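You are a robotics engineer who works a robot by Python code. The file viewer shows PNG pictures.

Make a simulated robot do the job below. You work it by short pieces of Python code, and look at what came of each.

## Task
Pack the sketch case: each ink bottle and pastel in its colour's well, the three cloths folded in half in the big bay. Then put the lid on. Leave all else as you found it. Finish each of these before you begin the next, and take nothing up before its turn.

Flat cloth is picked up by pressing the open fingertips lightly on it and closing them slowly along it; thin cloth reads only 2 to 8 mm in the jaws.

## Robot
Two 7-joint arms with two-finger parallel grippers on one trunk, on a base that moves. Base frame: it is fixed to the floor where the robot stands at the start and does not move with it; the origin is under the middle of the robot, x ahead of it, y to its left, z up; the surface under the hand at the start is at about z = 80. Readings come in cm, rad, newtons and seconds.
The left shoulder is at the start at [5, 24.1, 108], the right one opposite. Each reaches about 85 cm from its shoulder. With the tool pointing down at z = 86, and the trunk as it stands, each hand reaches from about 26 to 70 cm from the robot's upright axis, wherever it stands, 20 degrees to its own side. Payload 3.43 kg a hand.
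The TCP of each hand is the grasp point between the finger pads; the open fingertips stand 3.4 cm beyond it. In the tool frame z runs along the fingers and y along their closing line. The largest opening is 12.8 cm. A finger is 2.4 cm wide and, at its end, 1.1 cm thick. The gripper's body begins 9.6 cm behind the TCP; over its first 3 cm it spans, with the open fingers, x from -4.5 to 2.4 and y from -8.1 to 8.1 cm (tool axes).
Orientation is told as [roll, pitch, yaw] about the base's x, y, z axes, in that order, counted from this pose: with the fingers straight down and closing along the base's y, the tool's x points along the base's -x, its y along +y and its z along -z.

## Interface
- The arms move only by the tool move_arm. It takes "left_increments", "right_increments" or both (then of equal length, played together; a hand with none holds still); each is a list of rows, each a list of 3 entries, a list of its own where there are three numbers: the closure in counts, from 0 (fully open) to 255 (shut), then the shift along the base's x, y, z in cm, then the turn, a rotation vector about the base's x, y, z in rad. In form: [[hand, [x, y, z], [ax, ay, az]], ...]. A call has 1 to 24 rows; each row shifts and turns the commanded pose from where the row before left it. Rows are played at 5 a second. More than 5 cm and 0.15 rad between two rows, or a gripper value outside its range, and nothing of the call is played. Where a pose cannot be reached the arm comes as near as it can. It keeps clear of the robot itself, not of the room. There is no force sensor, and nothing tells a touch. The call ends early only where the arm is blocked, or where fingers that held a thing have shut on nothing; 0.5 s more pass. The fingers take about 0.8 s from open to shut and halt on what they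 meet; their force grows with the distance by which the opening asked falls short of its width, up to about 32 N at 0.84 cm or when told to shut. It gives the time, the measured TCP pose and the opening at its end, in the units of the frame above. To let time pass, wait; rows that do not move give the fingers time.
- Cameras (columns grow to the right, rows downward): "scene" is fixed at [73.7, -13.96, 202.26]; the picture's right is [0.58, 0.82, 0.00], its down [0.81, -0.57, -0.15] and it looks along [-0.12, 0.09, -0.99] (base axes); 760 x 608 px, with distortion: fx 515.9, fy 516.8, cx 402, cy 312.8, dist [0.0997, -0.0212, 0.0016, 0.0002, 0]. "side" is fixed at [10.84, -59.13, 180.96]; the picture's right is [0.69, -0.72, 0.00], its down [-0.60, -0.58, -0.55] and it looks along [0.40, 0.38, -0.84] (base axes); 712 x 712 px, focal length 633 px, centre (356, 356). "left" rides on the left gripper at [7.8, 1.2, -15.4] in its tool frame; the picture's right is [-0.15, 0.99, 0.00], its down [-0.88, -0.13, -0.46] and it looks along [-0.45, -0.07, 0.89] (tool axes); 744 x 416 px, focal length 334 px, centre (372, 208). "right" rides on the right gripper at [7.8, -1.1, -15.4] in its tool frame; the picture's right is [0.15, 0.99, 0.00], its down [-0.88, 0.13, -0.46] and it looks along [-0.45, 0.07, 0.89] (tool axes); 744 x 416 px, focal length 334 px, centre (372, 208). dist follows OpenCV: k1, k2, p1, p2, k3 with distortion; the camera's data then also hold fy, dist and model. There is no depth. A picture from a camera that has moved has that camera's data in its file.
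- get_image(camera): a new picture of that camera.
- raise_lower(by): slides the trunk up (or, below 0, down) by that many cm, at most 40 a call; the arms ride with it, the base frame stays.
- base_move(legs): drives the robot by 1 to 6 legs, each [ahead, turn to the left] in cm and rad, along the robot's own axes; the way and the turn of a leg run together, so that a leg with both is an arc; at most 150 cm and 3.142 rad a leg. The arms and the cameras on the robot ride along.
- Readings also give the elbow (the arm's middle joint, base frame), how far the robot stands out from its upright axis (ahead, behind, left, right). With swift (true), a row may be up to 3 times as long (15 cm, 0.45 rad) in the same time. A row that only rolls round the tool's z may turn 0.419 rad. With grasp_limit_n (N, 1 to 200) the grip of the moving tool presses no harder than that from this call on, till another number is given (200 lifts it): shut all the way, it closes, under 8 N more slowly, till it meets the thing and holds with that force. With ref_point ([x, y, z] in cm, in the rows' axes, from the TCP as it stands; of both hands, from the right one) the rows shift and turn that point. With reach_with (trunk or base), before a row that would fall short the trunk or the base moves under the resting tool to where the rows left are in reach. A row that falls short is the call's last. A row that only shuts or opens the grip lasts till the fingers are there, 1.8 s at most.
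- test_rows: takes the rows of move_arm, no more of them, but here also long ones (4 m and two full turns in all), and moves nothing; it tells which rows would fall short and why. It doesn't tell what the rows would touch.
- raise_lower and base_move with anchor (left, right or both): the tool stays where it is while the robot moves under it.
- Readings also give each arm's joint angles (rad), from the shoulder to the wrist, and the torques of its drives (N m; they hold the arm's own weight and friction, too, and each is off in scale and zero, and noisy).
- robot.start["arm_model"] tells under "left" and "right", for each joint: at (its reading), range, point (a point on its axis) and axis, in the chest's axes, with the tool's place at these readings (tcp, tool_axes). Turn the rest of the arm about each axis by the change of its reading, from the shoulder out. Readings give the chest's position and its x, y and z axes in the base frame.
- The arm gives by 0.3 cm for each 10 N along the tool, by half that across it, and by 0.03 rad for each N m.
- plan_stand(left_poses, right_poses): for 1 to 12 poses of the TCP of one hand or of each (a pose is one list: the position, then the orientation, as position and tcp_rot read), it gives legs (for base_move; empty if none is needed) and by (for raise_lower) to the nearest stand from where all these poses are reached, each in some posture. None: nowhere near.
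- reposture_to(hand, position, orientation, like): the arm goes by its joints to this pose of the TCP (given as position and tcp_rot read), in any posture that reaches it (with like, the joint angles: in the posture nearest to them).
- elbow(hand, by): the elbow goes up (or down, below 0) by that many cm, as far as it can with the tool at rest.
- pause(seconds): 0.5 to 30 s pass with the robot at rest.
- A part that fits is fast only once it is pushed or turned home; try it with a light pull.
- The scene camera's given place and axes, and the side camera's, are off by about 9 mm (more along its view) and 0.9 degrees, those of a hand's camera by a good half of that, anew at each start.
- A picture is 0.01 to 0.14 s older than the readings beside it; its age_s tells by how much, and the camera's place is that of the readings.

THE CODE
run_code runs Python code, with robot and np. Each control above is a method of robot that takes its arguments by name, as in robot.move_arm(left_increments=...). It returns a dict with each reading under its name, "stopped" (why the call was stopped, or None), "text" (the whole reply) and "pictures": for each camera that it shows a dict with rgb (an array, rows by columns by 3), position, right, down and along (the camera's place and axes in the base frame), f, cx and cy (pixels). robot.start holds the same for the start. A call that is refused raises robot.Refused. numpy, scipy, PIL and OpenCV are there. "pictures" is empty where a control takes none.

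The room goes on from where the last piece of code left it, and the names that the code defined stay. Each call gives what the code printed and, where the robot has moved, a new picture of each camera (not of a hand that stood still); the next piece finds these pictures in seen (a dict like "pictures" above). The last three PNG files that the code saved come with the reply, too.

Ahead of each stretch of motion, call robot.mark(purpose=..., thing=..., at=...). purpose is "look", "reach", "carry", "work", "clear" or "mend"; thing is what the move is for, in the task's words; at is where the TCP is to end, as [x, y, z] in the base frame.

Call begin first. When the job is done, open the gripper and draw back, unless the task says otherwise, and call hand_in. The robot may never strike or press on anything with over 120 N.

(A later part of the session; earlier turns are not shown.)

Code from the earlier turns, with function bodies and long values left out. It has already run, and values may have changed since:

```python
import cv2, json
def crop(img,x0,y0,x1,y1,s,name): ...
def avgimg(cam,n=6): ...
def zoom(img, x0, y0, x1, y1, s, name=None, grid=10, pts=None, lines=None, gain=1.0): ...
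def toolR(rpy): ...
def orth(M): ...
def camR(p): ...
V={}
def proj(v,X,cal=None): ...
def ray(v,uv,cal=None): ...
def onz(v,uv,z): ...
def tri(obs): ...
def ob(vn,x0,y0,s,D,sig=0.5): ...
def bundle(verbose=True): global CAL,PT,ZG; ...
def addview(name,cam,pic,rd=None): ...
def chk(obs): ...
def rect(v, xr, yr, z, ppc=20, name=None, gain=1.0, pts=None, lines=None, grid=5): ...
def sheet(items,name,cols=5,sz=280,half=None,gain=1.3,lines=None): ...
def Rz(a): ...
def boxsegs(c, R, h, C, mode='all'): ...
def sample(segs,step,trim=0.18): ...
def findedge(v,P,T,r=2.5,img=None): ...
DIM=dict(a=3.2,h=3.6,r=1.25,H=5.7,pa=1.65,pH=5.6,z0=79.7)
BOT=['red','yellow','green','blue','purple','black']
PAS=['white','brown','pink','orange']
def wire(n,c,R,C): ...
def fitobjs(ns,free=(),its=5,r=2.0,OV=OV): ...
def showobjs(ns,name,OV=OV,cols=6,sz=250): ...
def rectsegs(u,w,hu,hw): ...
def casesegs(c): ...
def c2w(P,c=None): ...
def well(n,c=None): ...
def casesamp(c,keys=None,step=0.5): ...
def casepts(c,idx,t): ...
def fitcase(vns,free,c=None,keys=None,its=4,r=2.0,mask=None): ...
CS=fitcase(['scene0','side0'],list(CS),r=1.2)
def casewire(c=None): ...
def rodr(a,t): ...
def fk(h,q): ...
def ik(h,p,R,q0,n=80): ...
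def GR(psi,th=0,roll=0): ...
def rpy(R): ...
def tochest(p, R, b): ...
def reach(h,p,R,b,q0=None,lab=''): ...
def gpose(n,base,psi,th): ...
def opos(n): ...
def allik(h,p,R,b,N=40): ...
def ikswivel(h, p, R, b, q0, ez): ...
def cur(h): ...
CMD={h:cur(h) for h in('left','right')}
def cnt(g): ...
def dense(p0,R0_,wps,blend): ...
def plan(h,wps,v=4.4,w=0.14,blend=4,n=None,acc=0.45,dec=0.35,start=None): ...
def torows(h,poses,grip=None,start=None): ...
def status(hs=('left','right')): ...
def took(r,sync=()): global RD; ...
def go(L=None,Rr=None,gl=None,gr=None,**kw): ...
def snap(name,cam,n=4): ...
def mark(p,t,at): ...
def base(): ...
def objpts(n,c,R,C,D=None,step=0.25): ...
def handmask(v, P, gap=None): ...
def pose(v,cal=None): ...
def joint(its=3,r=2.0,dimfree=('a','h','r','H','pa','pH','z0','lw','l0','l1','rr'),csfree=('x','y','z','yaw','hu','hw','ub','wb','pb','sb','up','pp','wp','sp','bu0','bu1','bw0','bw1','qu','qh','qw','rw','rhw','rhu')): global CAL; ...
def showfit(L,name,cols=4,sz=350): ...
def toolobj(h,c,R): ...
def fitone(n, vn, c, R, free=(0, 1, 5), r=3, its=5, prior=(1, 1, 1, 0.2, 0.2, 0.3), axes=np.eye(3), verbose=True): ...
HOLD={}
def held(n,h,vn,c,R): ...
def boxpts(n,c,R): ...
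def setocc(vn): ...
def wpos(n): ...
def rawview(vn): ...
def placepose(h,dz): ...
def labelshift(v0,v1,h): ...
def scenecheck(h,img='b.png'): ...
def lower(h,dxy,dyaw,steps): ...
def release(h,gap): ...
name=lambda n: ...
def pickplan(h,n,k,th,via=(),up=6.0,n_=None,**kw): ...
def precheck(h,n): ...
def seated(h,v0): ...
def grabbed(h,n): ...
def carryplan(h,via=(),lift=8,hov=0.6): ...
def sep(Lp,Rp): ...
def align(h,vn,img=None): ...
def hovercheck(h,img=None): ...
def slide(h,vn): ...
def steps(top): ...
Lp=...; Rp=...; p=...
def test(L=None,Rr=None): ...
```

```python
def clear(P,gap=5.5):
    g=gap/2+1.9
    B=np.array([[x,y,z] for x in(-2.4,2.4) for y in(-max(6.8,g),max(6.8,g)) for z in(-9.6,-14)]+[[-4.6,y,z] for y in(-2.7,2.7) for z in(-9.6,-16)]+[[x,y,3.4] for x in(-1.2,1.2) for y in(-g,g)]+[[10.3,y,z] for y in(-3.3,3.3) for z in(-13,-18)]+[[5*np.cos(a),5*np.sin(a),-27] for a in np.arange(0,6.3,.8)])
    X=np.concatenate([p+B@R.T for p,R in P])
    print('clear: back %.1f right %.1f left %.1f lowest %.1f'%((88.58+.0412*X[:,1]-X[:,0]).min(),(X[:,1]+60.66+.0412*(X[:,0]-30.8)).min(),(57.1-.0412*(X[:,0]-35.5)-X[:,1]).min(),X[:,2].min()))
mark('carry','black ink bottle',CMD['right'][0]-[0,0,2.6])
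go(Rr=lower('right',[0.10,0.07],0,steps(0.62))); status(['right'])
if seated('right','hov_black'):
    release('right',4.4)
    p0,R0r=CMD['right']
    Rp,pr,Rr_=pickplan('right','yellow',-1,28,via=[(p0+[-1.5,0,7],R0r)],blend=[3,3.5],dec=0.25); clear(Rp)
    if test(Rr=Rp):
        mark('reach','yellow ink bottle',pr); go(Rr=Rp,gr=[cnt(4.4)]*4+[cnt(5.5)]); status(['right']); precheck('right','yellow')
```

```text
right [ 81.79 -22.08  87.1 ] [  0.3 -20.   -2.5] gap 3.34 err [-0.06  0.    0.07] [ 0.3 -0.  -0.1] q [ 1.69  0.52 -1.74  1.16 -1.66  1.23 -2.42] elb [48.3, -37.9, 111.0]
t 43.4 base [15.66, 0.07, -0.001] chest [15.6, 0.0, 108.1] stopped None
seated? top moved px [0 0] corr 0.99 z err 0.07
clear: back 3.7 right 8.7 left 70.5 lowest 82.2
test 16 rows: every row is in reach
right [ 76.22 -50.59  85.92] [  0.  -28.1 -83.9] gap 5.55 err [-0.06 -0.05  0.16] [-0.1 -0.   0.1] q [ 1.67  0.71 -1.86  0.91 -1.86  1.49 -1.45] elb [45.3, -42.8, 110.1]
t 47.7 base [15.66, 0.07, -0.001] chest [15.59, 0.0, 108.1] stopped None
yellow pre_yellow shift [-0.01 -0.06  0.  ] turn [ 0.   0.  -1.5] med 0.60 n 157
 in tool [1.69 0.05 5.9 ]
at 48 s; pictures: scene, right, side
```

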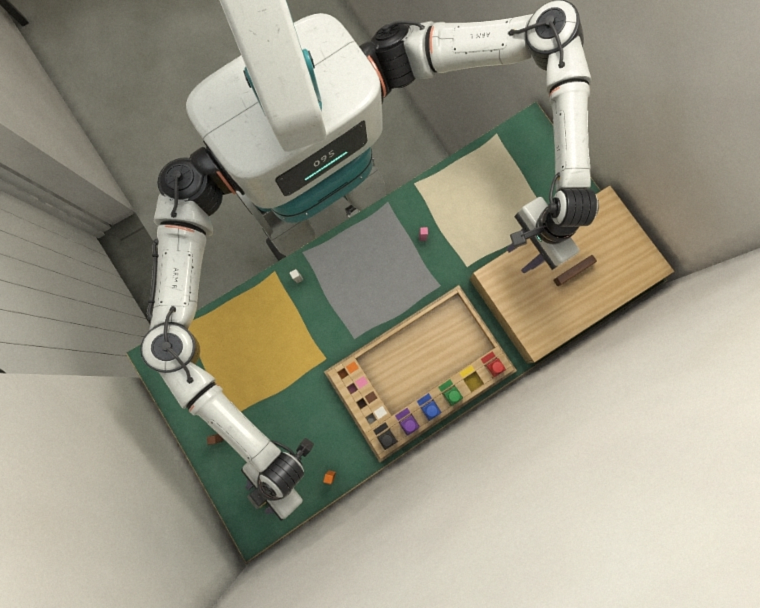

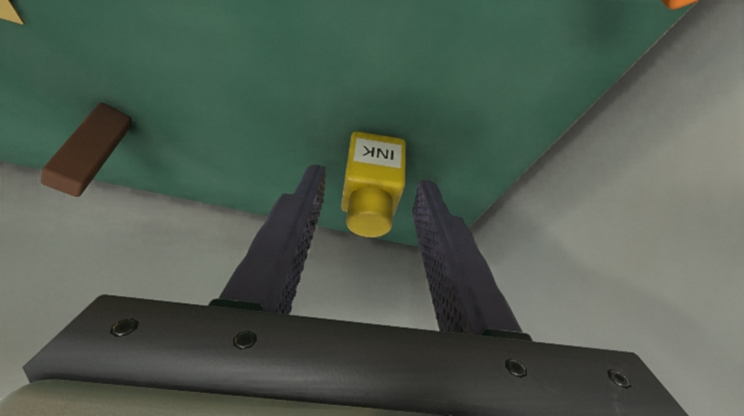

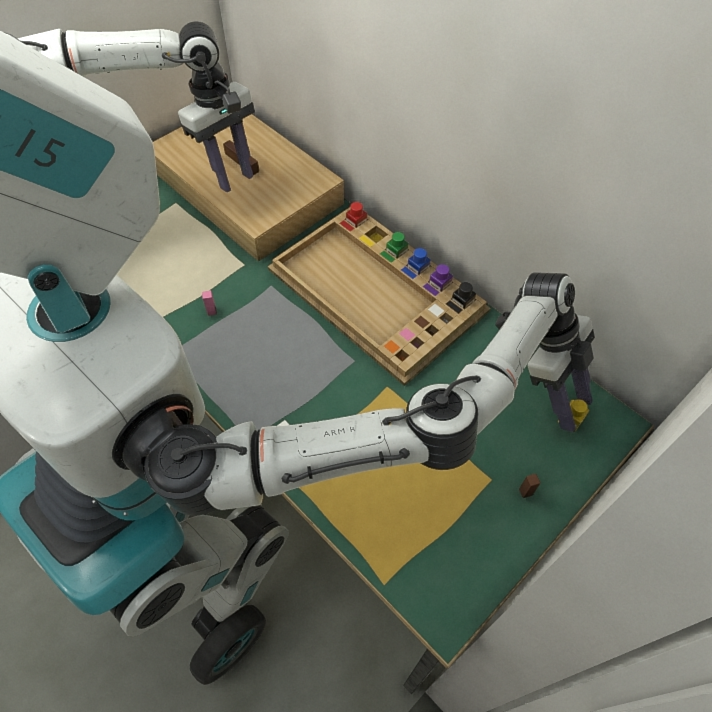

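```python
go(Rr=[CMD['right']],gr=255); grabbed('right','yellow')
Rp,p=carryplan('right',lift=9); clear(Rp,3.4); sep([CMD['left']],Rp)
if test(Rr=Rp):
    mark('carry','yellow ink bottle',p-[0,0,2.55]); go(Rr=Rp); status(['right']); d,dy,dz=hovercheck('right','a.png')
```

```text
yellow got_yellow shift [-0.04 -0.05  0.  ] turn [0.  0.  0.3] med 0.47 n 104
gap 3.34 yaw off -0.1
yellow in tool [1.7 0.  5.9]
clear: back 3.4 right 8.8 left 46.6 lowest 83.3
hand gaps [55 55 53 49 45 41 38 35 32 28 25 21 18 15 13 14 15 15]
test 18 rows: every row is in reach
right [82.51  1.69 89.75] [  0.3 -27.9  -2.3] gap 3.34 err [ 0.05 -0.11  0.1 ] [0.3 0.2 0.2] q [ 1.69 -0.06 -1.71  0.85 -1.79  1.25 -2.13] elb [51.3, -20.2, 111.3]
t 53.2 base [15.66, 0.07, -0.001] chest [15.59, 0.01, 108.04] stopped None
(array([-0.  , -0.46], dtype=float32), 0.931)
yellow hov_yellow shift [-0.03 -0.03  0.  ] turn [0. 0. 0.] med 0.42 n 104
{'x': 74.69, 'y': -6.78, 'z': 83.07, 'yaw': -2.33} med 0.20 n 102
delta [ 0.11  0.2  -0.7 ] yaw -0.19 | with z free [ 0.09  0.19 -0.67] | by kinematics [-0.03  0.08 -0.7 ] lean [ 0.2 -0.2]
scene: delta [-0.02  0.17]
at 53 s; pictures: scene, right, side, a.png
```

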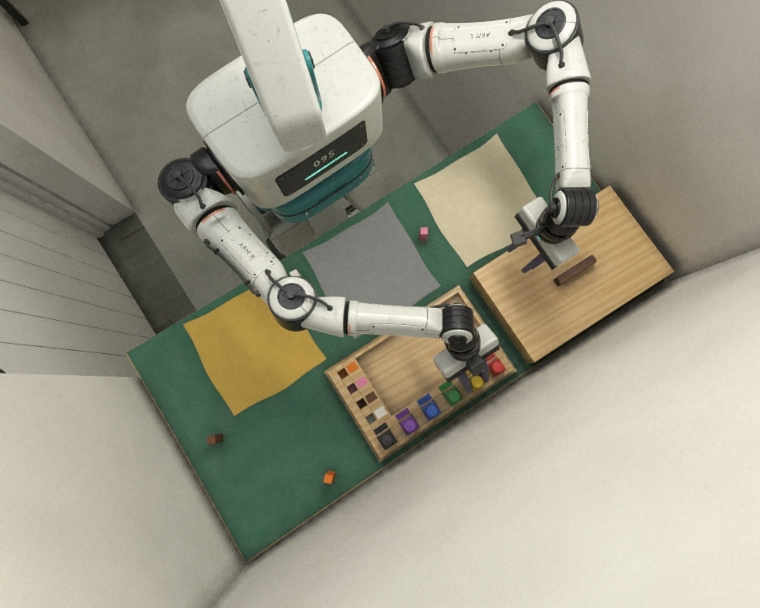

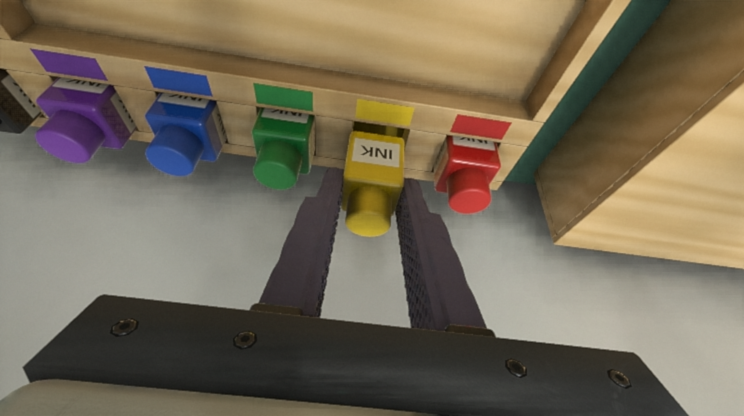

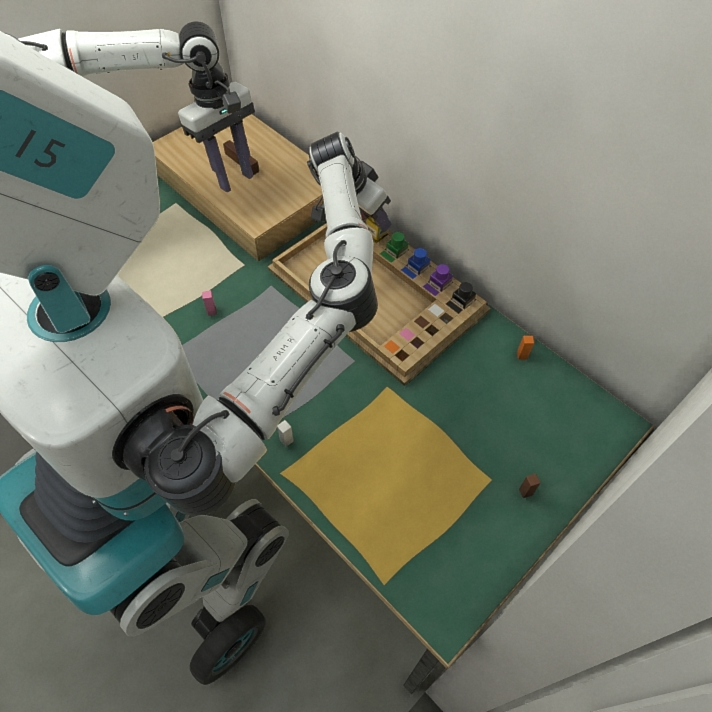

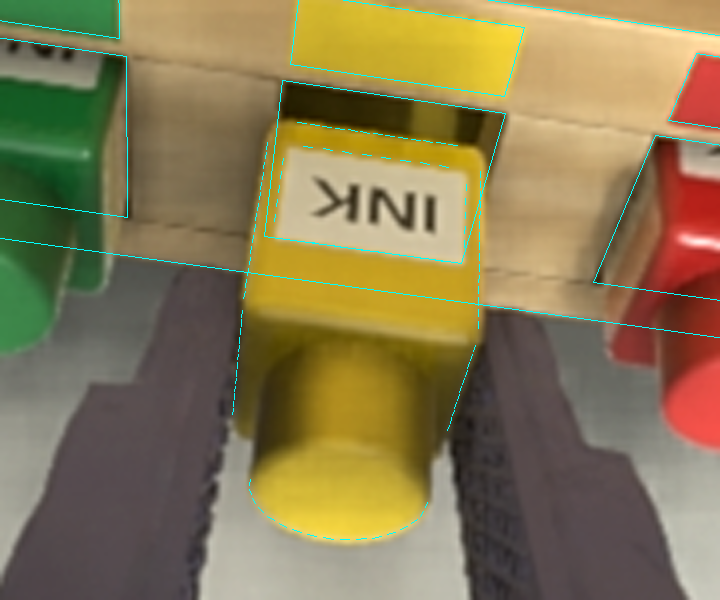

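```python
mark('carry','yellow ink bottle',CMD['right'][0]-[0,0,2.6])
go(Rr=lower('right',[0.08,0.11],0,steps(0.6))); status(['right'])
if seated('right','hov_yellow'):
    release('right',4.3)
    p0,R0r=CMD['right']
    Rp,pr,Rr_=pickplan('right','pink',1,12,via=[(p0+[-1.5,0,7],R0r),(np.array([60,4,93.]),GR(36,18))],blend=[3,8,3.],dec=0.25); clear(Rp); sep([CMD['left']],Rp)
    if test(Rr=Rp):
        mark('reach','pink pastel',pr); go(Rr=Rp,gr=cnt(4.3)); status(['right']); vn,c,R=precheck('right','pink'); showfit([('pink',vn,c,R)],'a.png',1,500)
```

```text
right [82.56  1.87 87.19] [  0.3 -27.8  -2.3] gap 3.34 err [ 0.02 -0.04  0.12] [0.3 0.3 0.2] q [ 1.64 -0.07 -1.73  0.84 -1.81  1.22 -2.12] elb [51.4, -20.0, 110.0]
t 55.1 base [15.66, 0.07, -0.001] chest [15.6, 0.01, 108.04] stopped None
seated? top moved px [0 0] corr 0.98 z err 0.12
clear: back 3.7 right 54.9 left 40.0 lowest 83.0
hand gaps [15 14 11 10  9 10 12 13 14 15 15 16 16 16]
test 14 rows: every row is in reach
right [47.68 12.49 86.77] [ -0.1 -12.2  57. ] gap 4.33 err [-0.04 -0.09  0.18] [ 0.1 -0.2  0.1] q [ 1.73 -0.04 -1.64  1.82 -1.6   1.33 -2.26] elb [51.2, -20.9, 112.7]
t 59.1 base [15.66, 0.07, -0.001] chest [15.59, 0.01, 108.01] stopped None
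pink pre_pink shift [-0.04  0.11  0.  ] turn [0.  0.  1.5] med 0.49 n 174
 in tool [0.77 0.12 6.84]
at 59 s; pictures: scene, right, side, a.png
```

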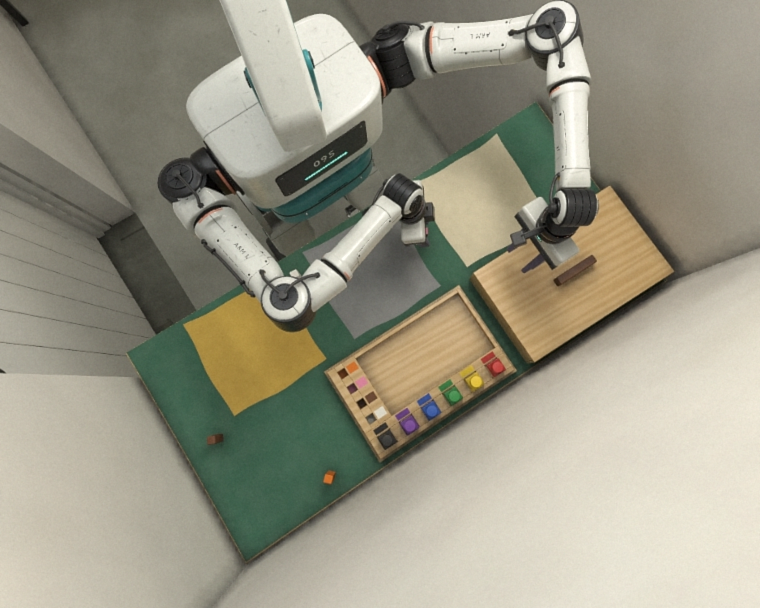

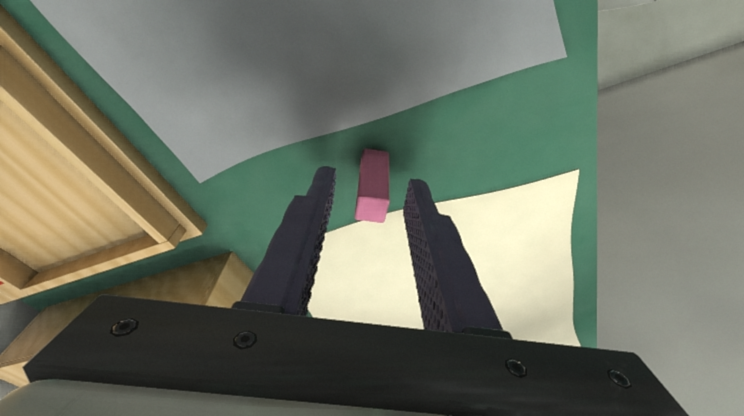

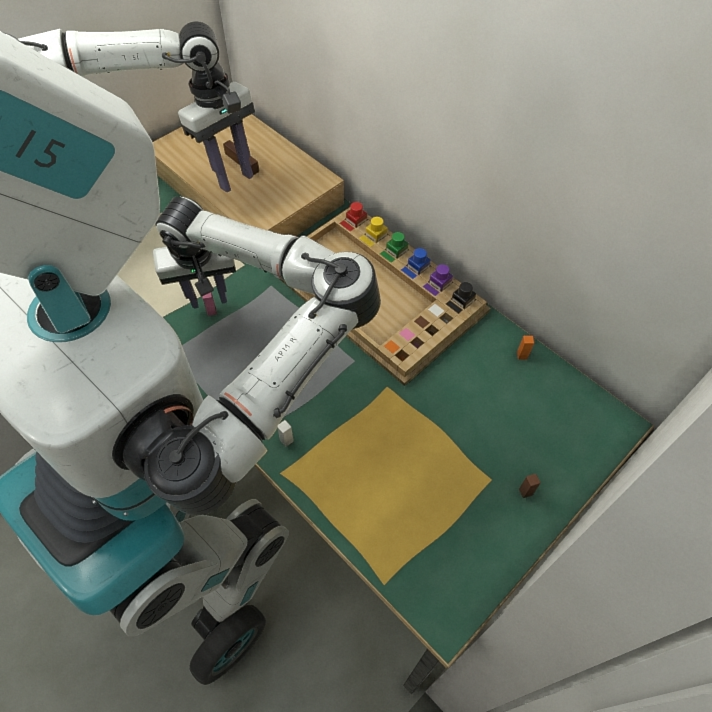

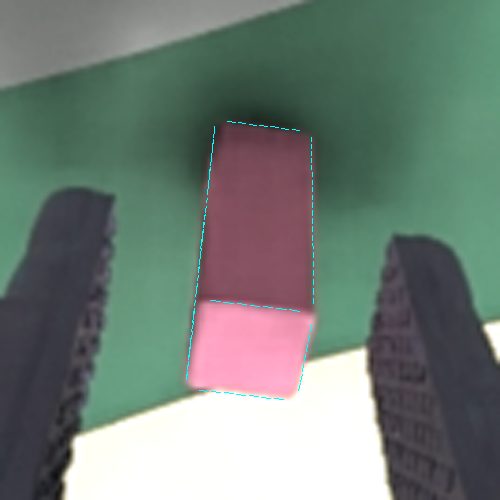

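```python
go(Rr=[CMD['right']],gr=255,grasp_limit_n=14); grabbed('right','pink')
Rp,p=carryplan('right',lift=7); clear(Rp,2); sep([CMD['left']],Rp)
def hovercheck(h,img=None):
    n=HOLD[h][0]; vn='hov_'+n; snap(vn,h); o=align(h,vn,img); print('track err',cur(h)[0]-CMD[h][0])
    if n in PAS:
        nn,c,R=HOLD[h]; v=V[vn]; fitone(n,vn,v['tcp']+v['Rt']@c,v['Rt']@R,free=(0,1,3,4),axes=Rz(CS['yaw']))
    return o
if test(Rr=Rp):
    mark('carry','pink pastel',p-[0,0,2.55]); go(Rr=Rp); status(['right']); d,dy,dz=hovercheck('right','a.png')
```

```text
pink got_pink shift [0.02 0.07 0.  ] turn [0.  0.  3.2] med 0.19 n 65
gap 1.75 yaw off -3.1
pink in tool [0.78 0.04 6.82]
clear: back 17.2 right 33.1 left 40.2 lowest 84.0
hand gaps [16 16 15 17 17 18 19 20 22 25 29 32 33 33 33]
test 15 rows: every row is in reach
right [ 68.   -22.41  90.59] [  0.  -12.   -2.3] gap 1.75 err [ 0.02 -0.09  0.12] [0.  0.2 0.1] q [ 1.77  0.8  -1.67  1.72 -1.59  1.48 -2.18] elb [43.3, -44.8, 112.5]
t 64.4 base [15.66, 0.07, -0.001] chest [15.59, 0.0, 108.03] stopped None
pink hov_pink shift [0.01 0.01 0.  ] turn [0. 0. 0.] med 0.44 n 75
{'x': 74.64, 'y': -6.79, 'z': 83.06, 'yaw': -2.35} med 0.13 n 108
delta [ 0.06  0.14 -0.72] yaw -0.05 | with z free [ 0.06  0.14 -0.7 ] | by kinematics [ 0.01  0.09 -0.72] lean [ 0.2 -0.1]
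track err [ 0.02 -0.09  0.12]
pink hov_pink shift [0.03 0.02 0.  ] turn [-0.3  0.5  0. ] med 0.29 n 74
at 64 s; pictures: scene, right, side, a.png
```

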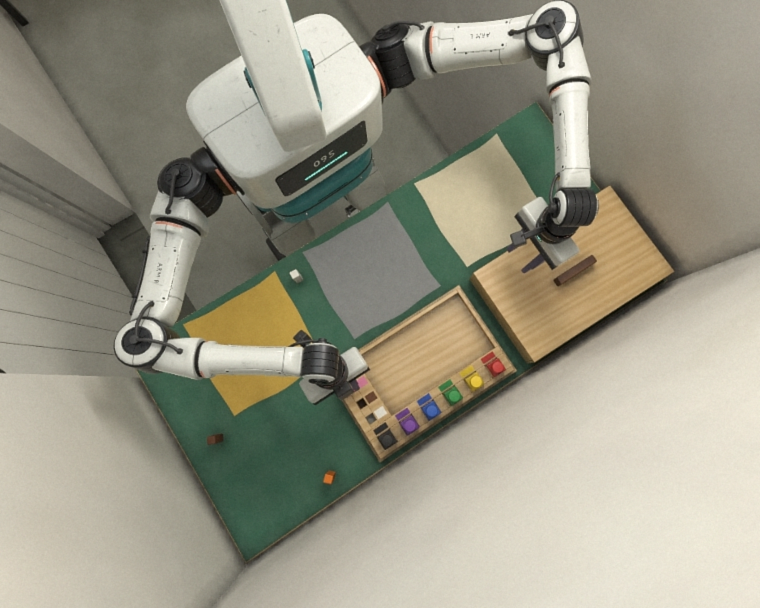

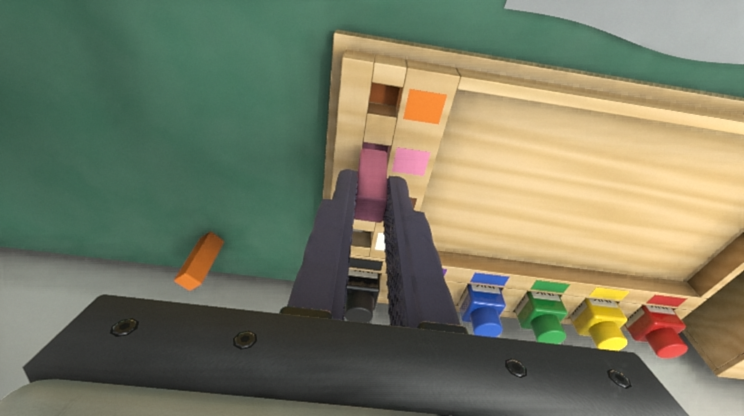

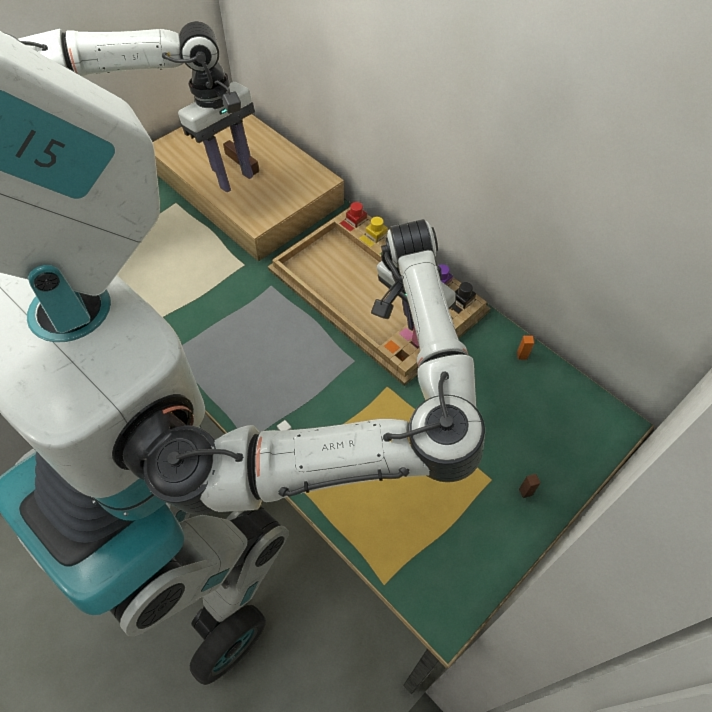

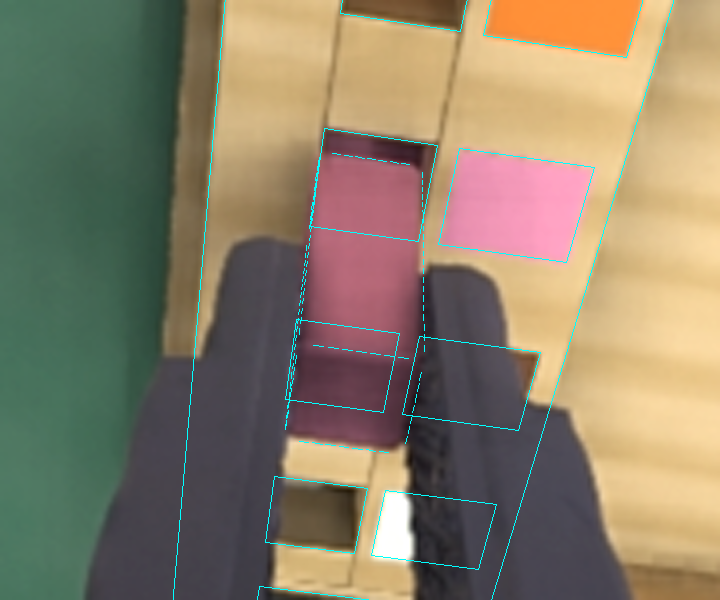

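```python
def seated(h,v0):
    n,c,R=HOLD[h]; v=snap('_seat',h,2); H=DIM['H'] if n in BOT else DIM['pH']; u=proj(v,v['tcp']+v['Rt']@(c+R@[0,0,H-.6])).round().astype(int); w=20 if n in BOT else 11
    a=V[v0]['rgb'][u[1]-14:u[1]+22,u[0]-w:u[0]+w].astype(np.float32); b=v['rgb'][u[1]-26:u[1]+34,u[0]-w-3:u[0]+w+3].astype(np.float32)
    m=cv2.matchTemplate(b,a,cv2.TM_CCOEFF_NORMED); k=np.array(np.unravel_index(m.argmax(),m.shape))-[12,3]
    ez=cur(h)[0][2]-CMD[h][0][2]; print('seated? top moved px',k,'corr %.2f'%m.max(),'z err %.2f'%ez); return np.abs(k).max()<=3 and ez<0.3
mark('carry','pink pastel',CMD['right'][0]-[0,0,2.6])
go(Rr=lower('right',[0.07,0.07],0,steps(0.6))); status(['right'])
if seated('right','hov_pink'):
    release('right',3.8)
    p0,R0r=CMD['right']
    Rp,pr,Rr_=pickplan('right','white',-1,22,via=[(p0+[-0.5,0,6],R0r)],blend=[3,3.],up=5.5,dec=0.25); clear(Rp)
    if test(Rr=Rp):
        mark('reach','white pastel',pr); go(Rr=Rp,gr=[cnt(3.8)]*4+[cnt(4.3)]); status(['right']); vn,c,R=precheck('right','white')
```

```text
right [ 68.1  -22.32  88.03] [  0.  -12.   -2.3] gap 1.75 err [ 0.05 -0.07  0.14] [0.  0.2 0.1] q [ 1.73  0.8  -1.68  1.72 -1.64  1.44 -2.17] elb [43.5, -44.8, 111.4]
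t 66.4 base [15.66, 0.07, -0.001] chest [15.6, 0.01, 108.03] stopped None
seated? top moved px [11 -3] corr 0.75 z err 0.14
at 66 s; pictures: scene, right, side
```

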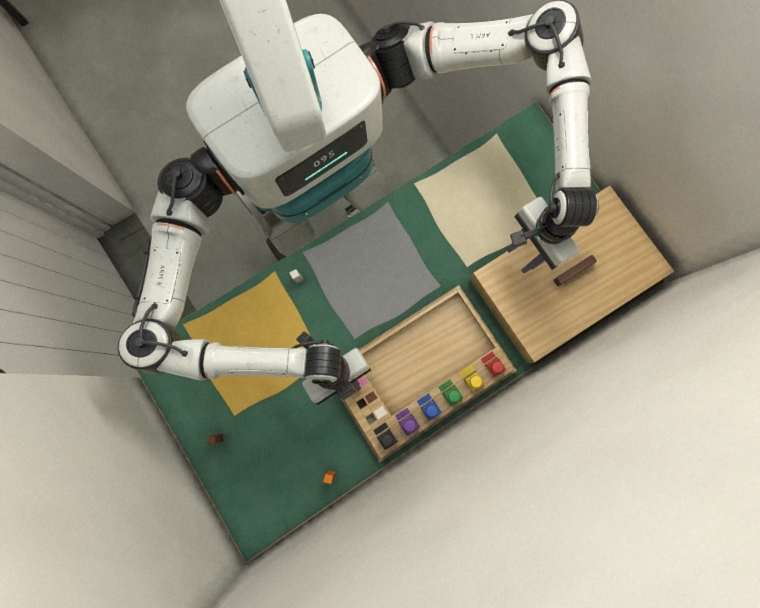

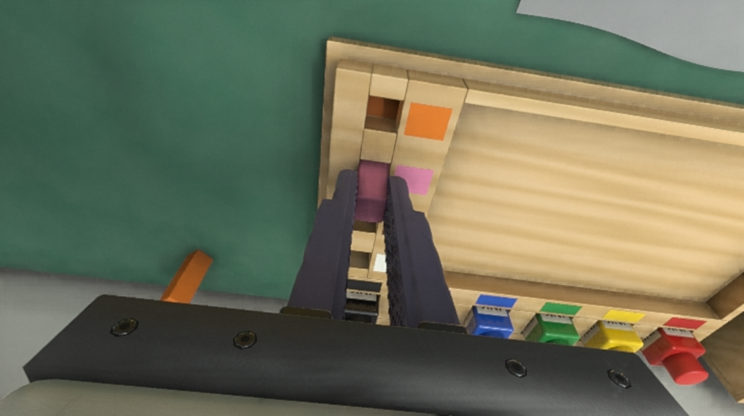

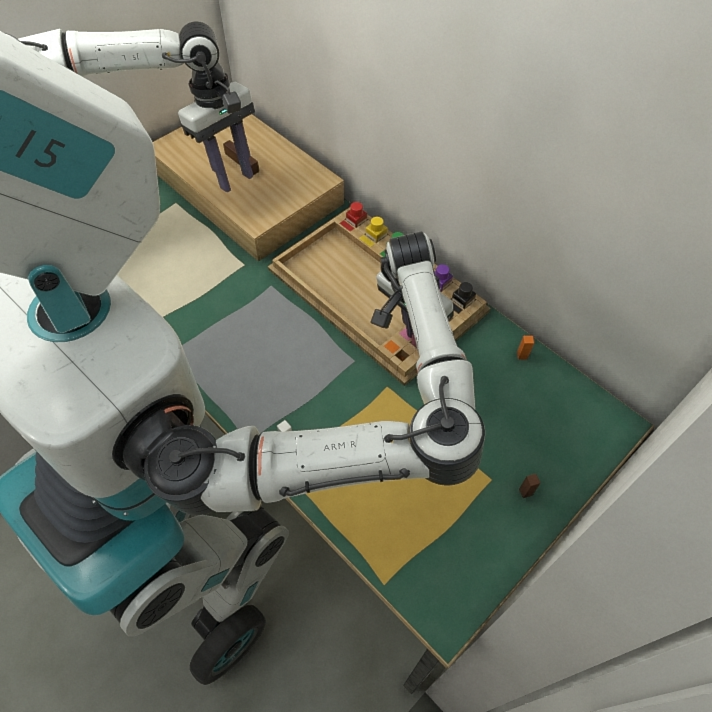

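```python
def seated(h,v0):
    n,c,R=HOLD[h]; v=snap('_seat',h,3); out=[]
    for w in (V[v0],v):
        a=DIM['pa']/2; H=DIM['pH']; Rt=w['Rt']; fw=np.cross(Rt[:,1],[0,0,1.]); fw/=np.linalg.norm(fw); top=w['tcp']+Rt@(c+R@[0,0,H]); o=[]
        for s in(-1,1):
            P=np.array([top+s*a*fw+t*Rt[:,1] for t in np.linspace(-.45,.45,7)]); e,nn,ok,g=findedge(w,P,np.tile(Rt[:,1],(7,1)),3.5); o.append(np.median(e[ok,1]) if ok.any() else np.nan)
        out.append(o)
    ez=cur(h)[0][2]-CMD[h][0][2]; dd=np.diff(out,axis=0)[0]; print('seated? top edges',np.round(out,1).tolist(),'z err %.2f'%ez); return np.nanmin(np.abs(dd))<1.2 and np.nanmax(np.abs(dd))<3.5 and ez<0.3
print(seated('right','hov_pink'))
release('right',3.8)
p0,R0r=CMD['right']
Rp,pr,Rr_=pickplan('right','white',-1,22,via=[(p0+[-0.5,0,6],R0r)],blend=[3,3.],up=5.5,dec=0.25); clear(Rp)
if test(Rr=Rp):
    mark('reach','white pastel',pr); go(Rr=Rp,gr=[cnt(3.8)]*4+[cnt(4.3)]); status(['right']); vn,c,R=precheck('right','white')
```

```text
seated? top edges [[198.4, 220.6], [198.7, 221.2]] z err 0.14
True
clear: back 17.2 right 33.1 left 57.7 lowest 83.0
test 17 rows: every row is in reach
right [ 39.   -17.31  86.69] [  0.2 -22.2 -95.1] gap 4.33 err [-0.02 -0.1   0.09] [-0.2 -0.2  0.1] q [ 1.97  0.44 -1.88  2.44 -1.27  1.57  0.41] elb [47.4, -35.6, 118.7]
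t 71.0 base [15.66, 0.07, -0.001] chest [15.59, 0.0, 107.99] stopped None
white pre_white shift [-0.04 -0.14  0.  ] turn [0.  0.  0.3] med 0.30 n 174
 in tool [ 1.65 -0.04  6.64]
at 71 s; pictures: scene, right, side
```

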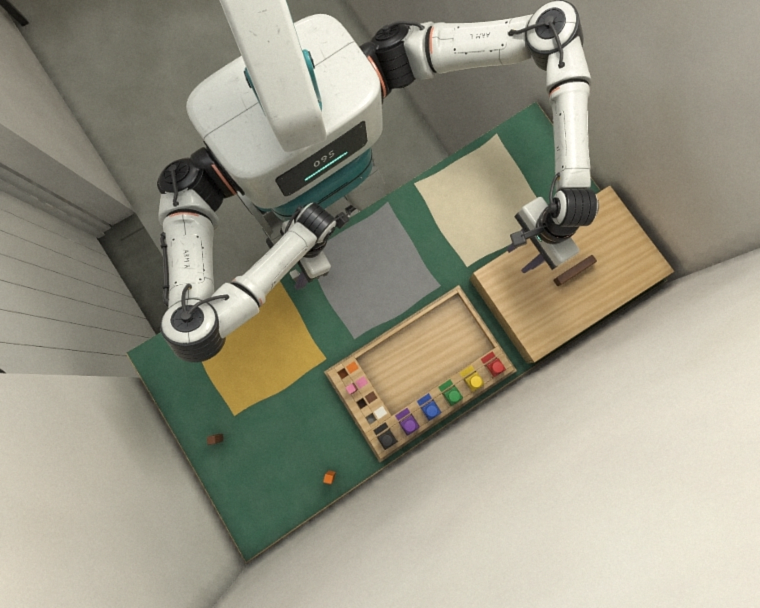

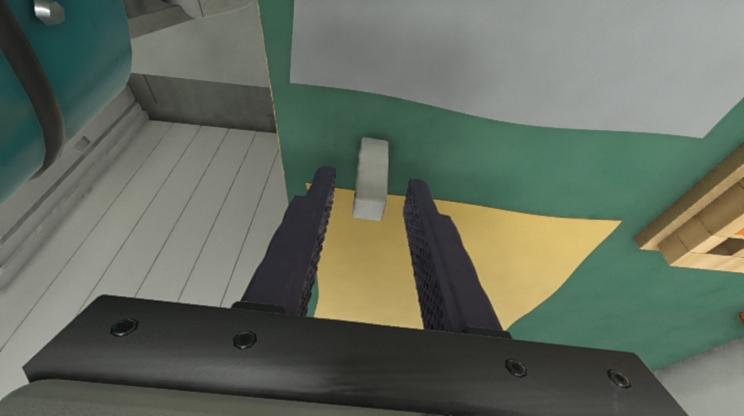

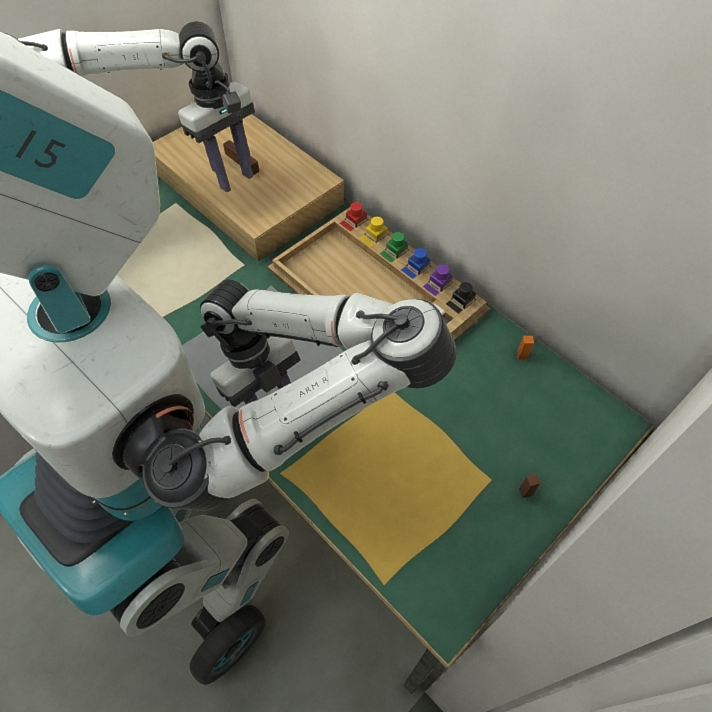

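```python
go(Rr=[CMD['right']],gr=255); grabbed('right','white')
Rp,p=carryplan('right',lift=8.5); clear(Rp,2)
if test(Rr=Rp):
    mark('carry','white pastel',p-[0,0,2.55]); go(Rr=Rp); status(['right']); d,dy,dz=hovercheck('right','a.png')
```

```text
white got_white shift [-0.04 -0.14  0.  ] turn [0.  0.  0.3] med 0.32 n 88
gap 1.75 yaw off -0.2
white in tool [ 1.65 -0.03  6.64]
clear: back 9.4 right 33.1 left 57.7 lowest 84.1
test 17 rows: every row is in reach
right [ 75.83 -22.61  90.52] [  0.2 -22.5  -2.4] gap 1.75 err [-0.05 -0.03  0.11] [ 0.1 -0.3  0. ] q [ 1.8   0.71 -1.77  1.55 -1.7   1.27 -2.23] elb [44.8, -42.8, 113.3]
t 76.8 base [15.66, 0.07, -0.001] chest [15.59, 0.01, 108.0] stopped None
white hov_white shift [0.02 0.03 0.  ] turn [0. 0. 0.] med 0.19 n 86
{'x': 74.67, 'y': -6.79, 'z': 83.07, 'yaw': -2.34} med 0.17 n 111
delta [ 0.09  0.06 -0.72] yaw -0.01 | with z free [ 0.07  0.05 -0.69] | by kinematics [ 0.01  0.01 -0.72] lean [-0.3  0.1]
track err [-0.05 -0.03  0.11]
white hov_white shift [0.02 0.02 0.  ] turn [0.1 0.6 0. ] med 0.15 n 87
at 77 s; pictures: scene, right, side, a.png
```

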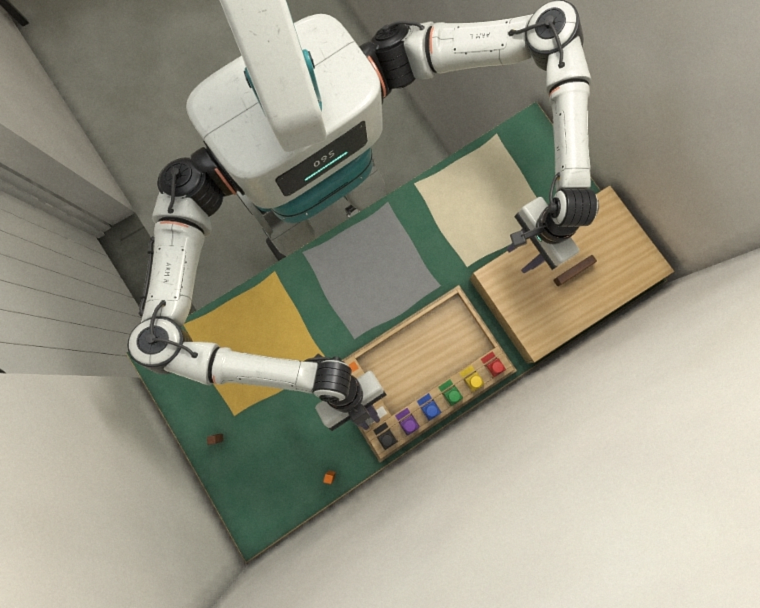

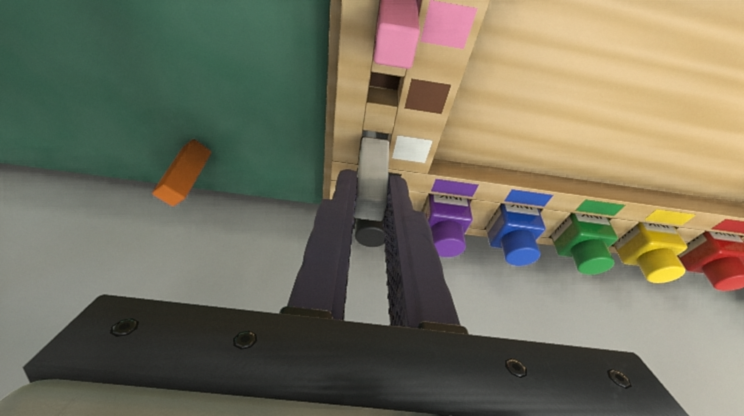

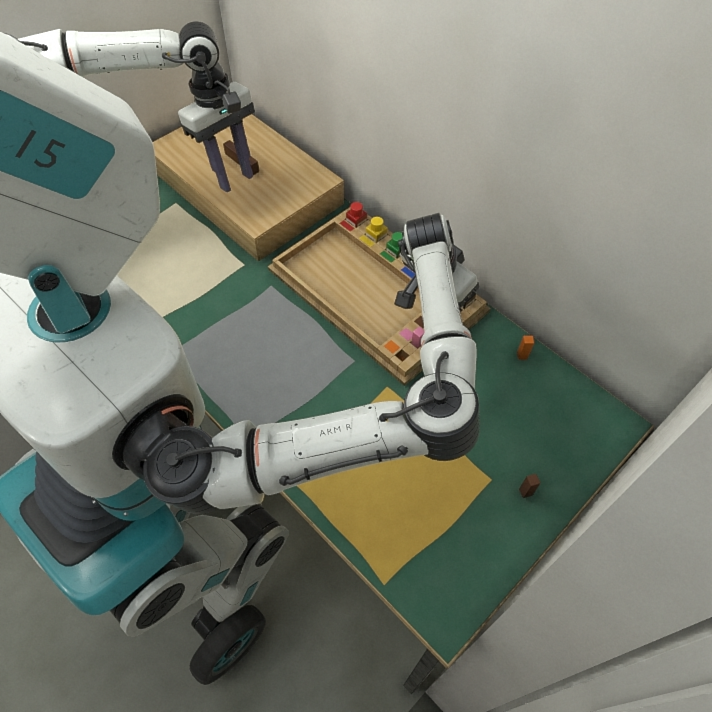

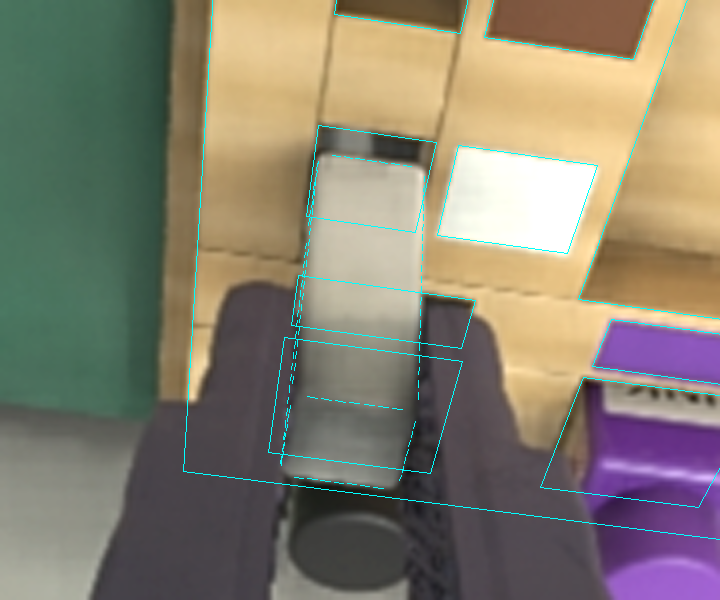

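```python
mark('carry','white pastel',CMD['right'][0]-[0,0,2.6])
go(Rr=lower('right',[0.05,0.04],0,steps(0.6))); status(['right'])
if seated('right','hov_white'):
    release('right',3.8)
    p0,R0r=CMD['right']
    Rp,pr,Rr_=pickplan('right','brown',0,16,via=[(p0+[-0.5,0,6],R0r)],blend=[3,3.],up=5.5,dec=0.25); clear(Rp,4.3)
    test(Rr=Rp)
v=V['pre_white']
print('belly screw',chk([('pre_white',(48,11)),('scene0',(268.8,160.3))]))
```

```text
right [ 75.87 -22.62  87.97] [  0.3 -22.4  -2.4] gap 1.75 err [-0.06 -0.08  0.14] [ 0.3 -0.2  0.1] q [ 1.76  0.71 -1.79  1.55 -1.74  1.23 -2.21] elb [45.0, -42.9, 112.2]
t 78.8 base [15.66, 0.07, -0.001] chest [15.59, 0.0, 108.0] stopped None
seated? top edges [[199.8, 219.0], [200.2, 219.1]] z err 0.14
clear: back 9.4 right 2.4 left 71.2 lowest 83.0
test 14 rows: every row is in reach
belly screw (array([ 11.23, -10.48,  74.36]), [array([-116.9,  -53.6]), array([-1.6, 20.8])])
at 80 s; pictures: scene, right, side
```

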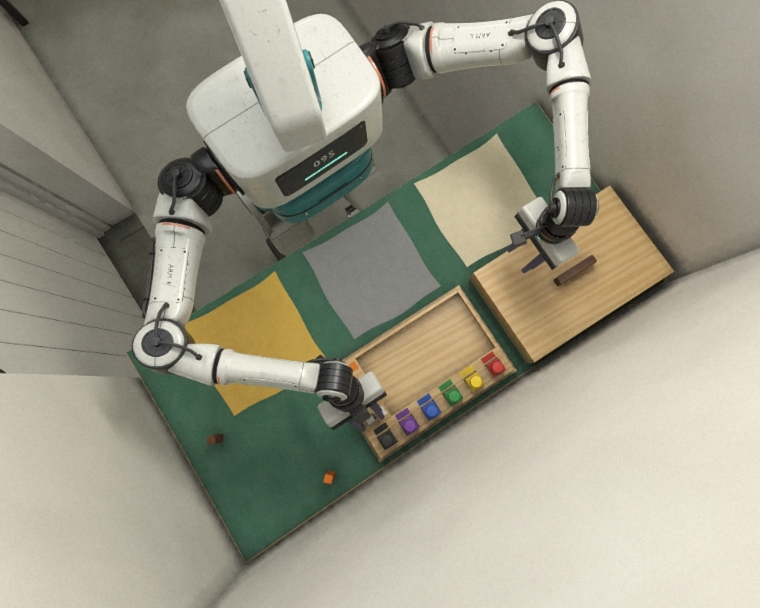

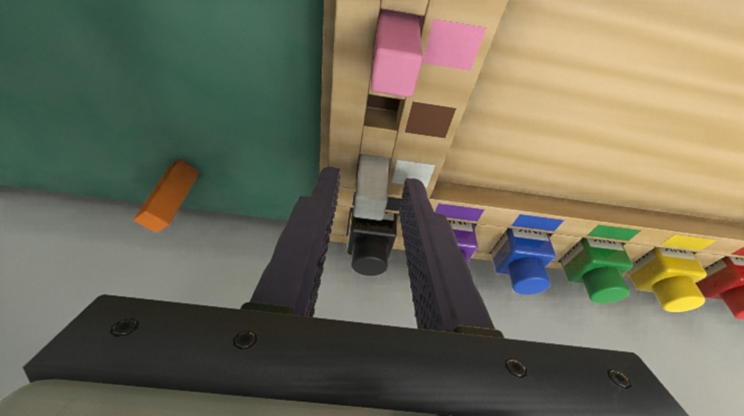

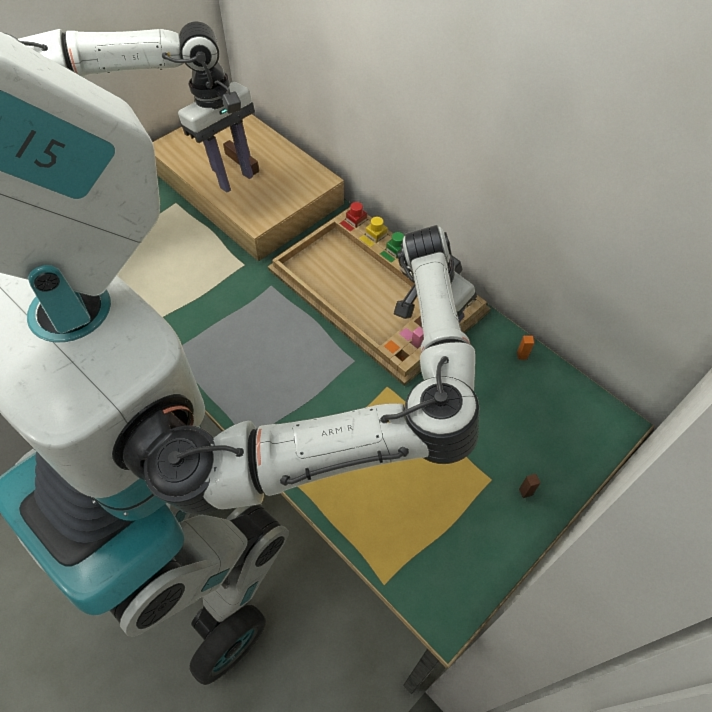

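```python
mark('reach','brown pastel',pr); ok=go(Rr=Rp,gr=[cnt(3.8)]*4+[cnt(4.3)]); status(['right']); vn,c,R=precheck('right','brown')
if ok and abs(toolobj('right',c,R)[0][1])<0.3:
    go(Rr=[CMD['right']],gr=255); grabbed('right','brown')
    Rp,p=carryplan('right',lift=8.5); clear(Rp,2)
    if test(Rr=Rp):
        mark('carry','brown pastel',p-[0,0,2.55]); go(Rr=Rp); status(['right']); d,dy,dz=hovercheck('right','a.png')
```

```text
right [ 59.29 -53.51  86.77] [  0.2 -15.9 -28. ] gap 4.33 err [-0.03 -0.07  0.16] [ 0.2 -0.   0.4] q [ 1.81  1.53 -1.77  1.75 -1.74  1.39 -2.42] elb [23.8, -55.0, 108.4]
t 82.8 base [15.66, 0.07, -0.001] chest [15.59, 0.01, 108.06] stopped None
brown pre_brown shift [0.05 0.01 0.  ] turn [ 0.   0.  -0.5] med 0.22 n 174
 in tool [1.18 0.08 6.79]
brown got_brown shift [ 0.03 -0.1   0.  ] turn [ 0.  0. -4.] med 0.17 n 67
gap 1.75 yaw off 4.3
brown in tool [ 1.13 -0.04  6.78]
clear: back 13.6 right 2.4 left 71.2 lowest 84.0
test 14 rows: every row is in reach
right [ 71.98 -22.39  90.59] [  0.3 -15.8  -2.5] gap 1.75 err [-0.01  0.02  0.12] [ 0.3  0.  -0.1] q [ 1.81  0.74 -1.75  1.6  -1.61  1.38 -2.23] elb [44.3, -43.5, 113.5]
t 87.9 base [15.66, 0.07, -0.001] chest [15.6, 0.0, 108.0] stopped None
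brown hov_brown shift [-0.    0.04  0.  ] turn [0. 0. 0.] med 0.22 n 79
{'x': 74.66, 'y': -6.79, 'z': 83.05, 'yaw': -2.34} med 0.17 n 104
delta [ 0.1  -0.02 -0.72] yaw 0.11 | with z free [ 0.1  -0.02 -0.71] | by kinematics [ 0.02 -0.05 -0.72] lean [ 0.1 -0.1]
track err [-0.01  0.02  0.12]
brown hov_brown shift [-0.02  0.05  0.  ] turn [-3.5 -0.4  0. ] med 0.32 n 75
at 88 s; pictures: scene, right, side, a.png
```

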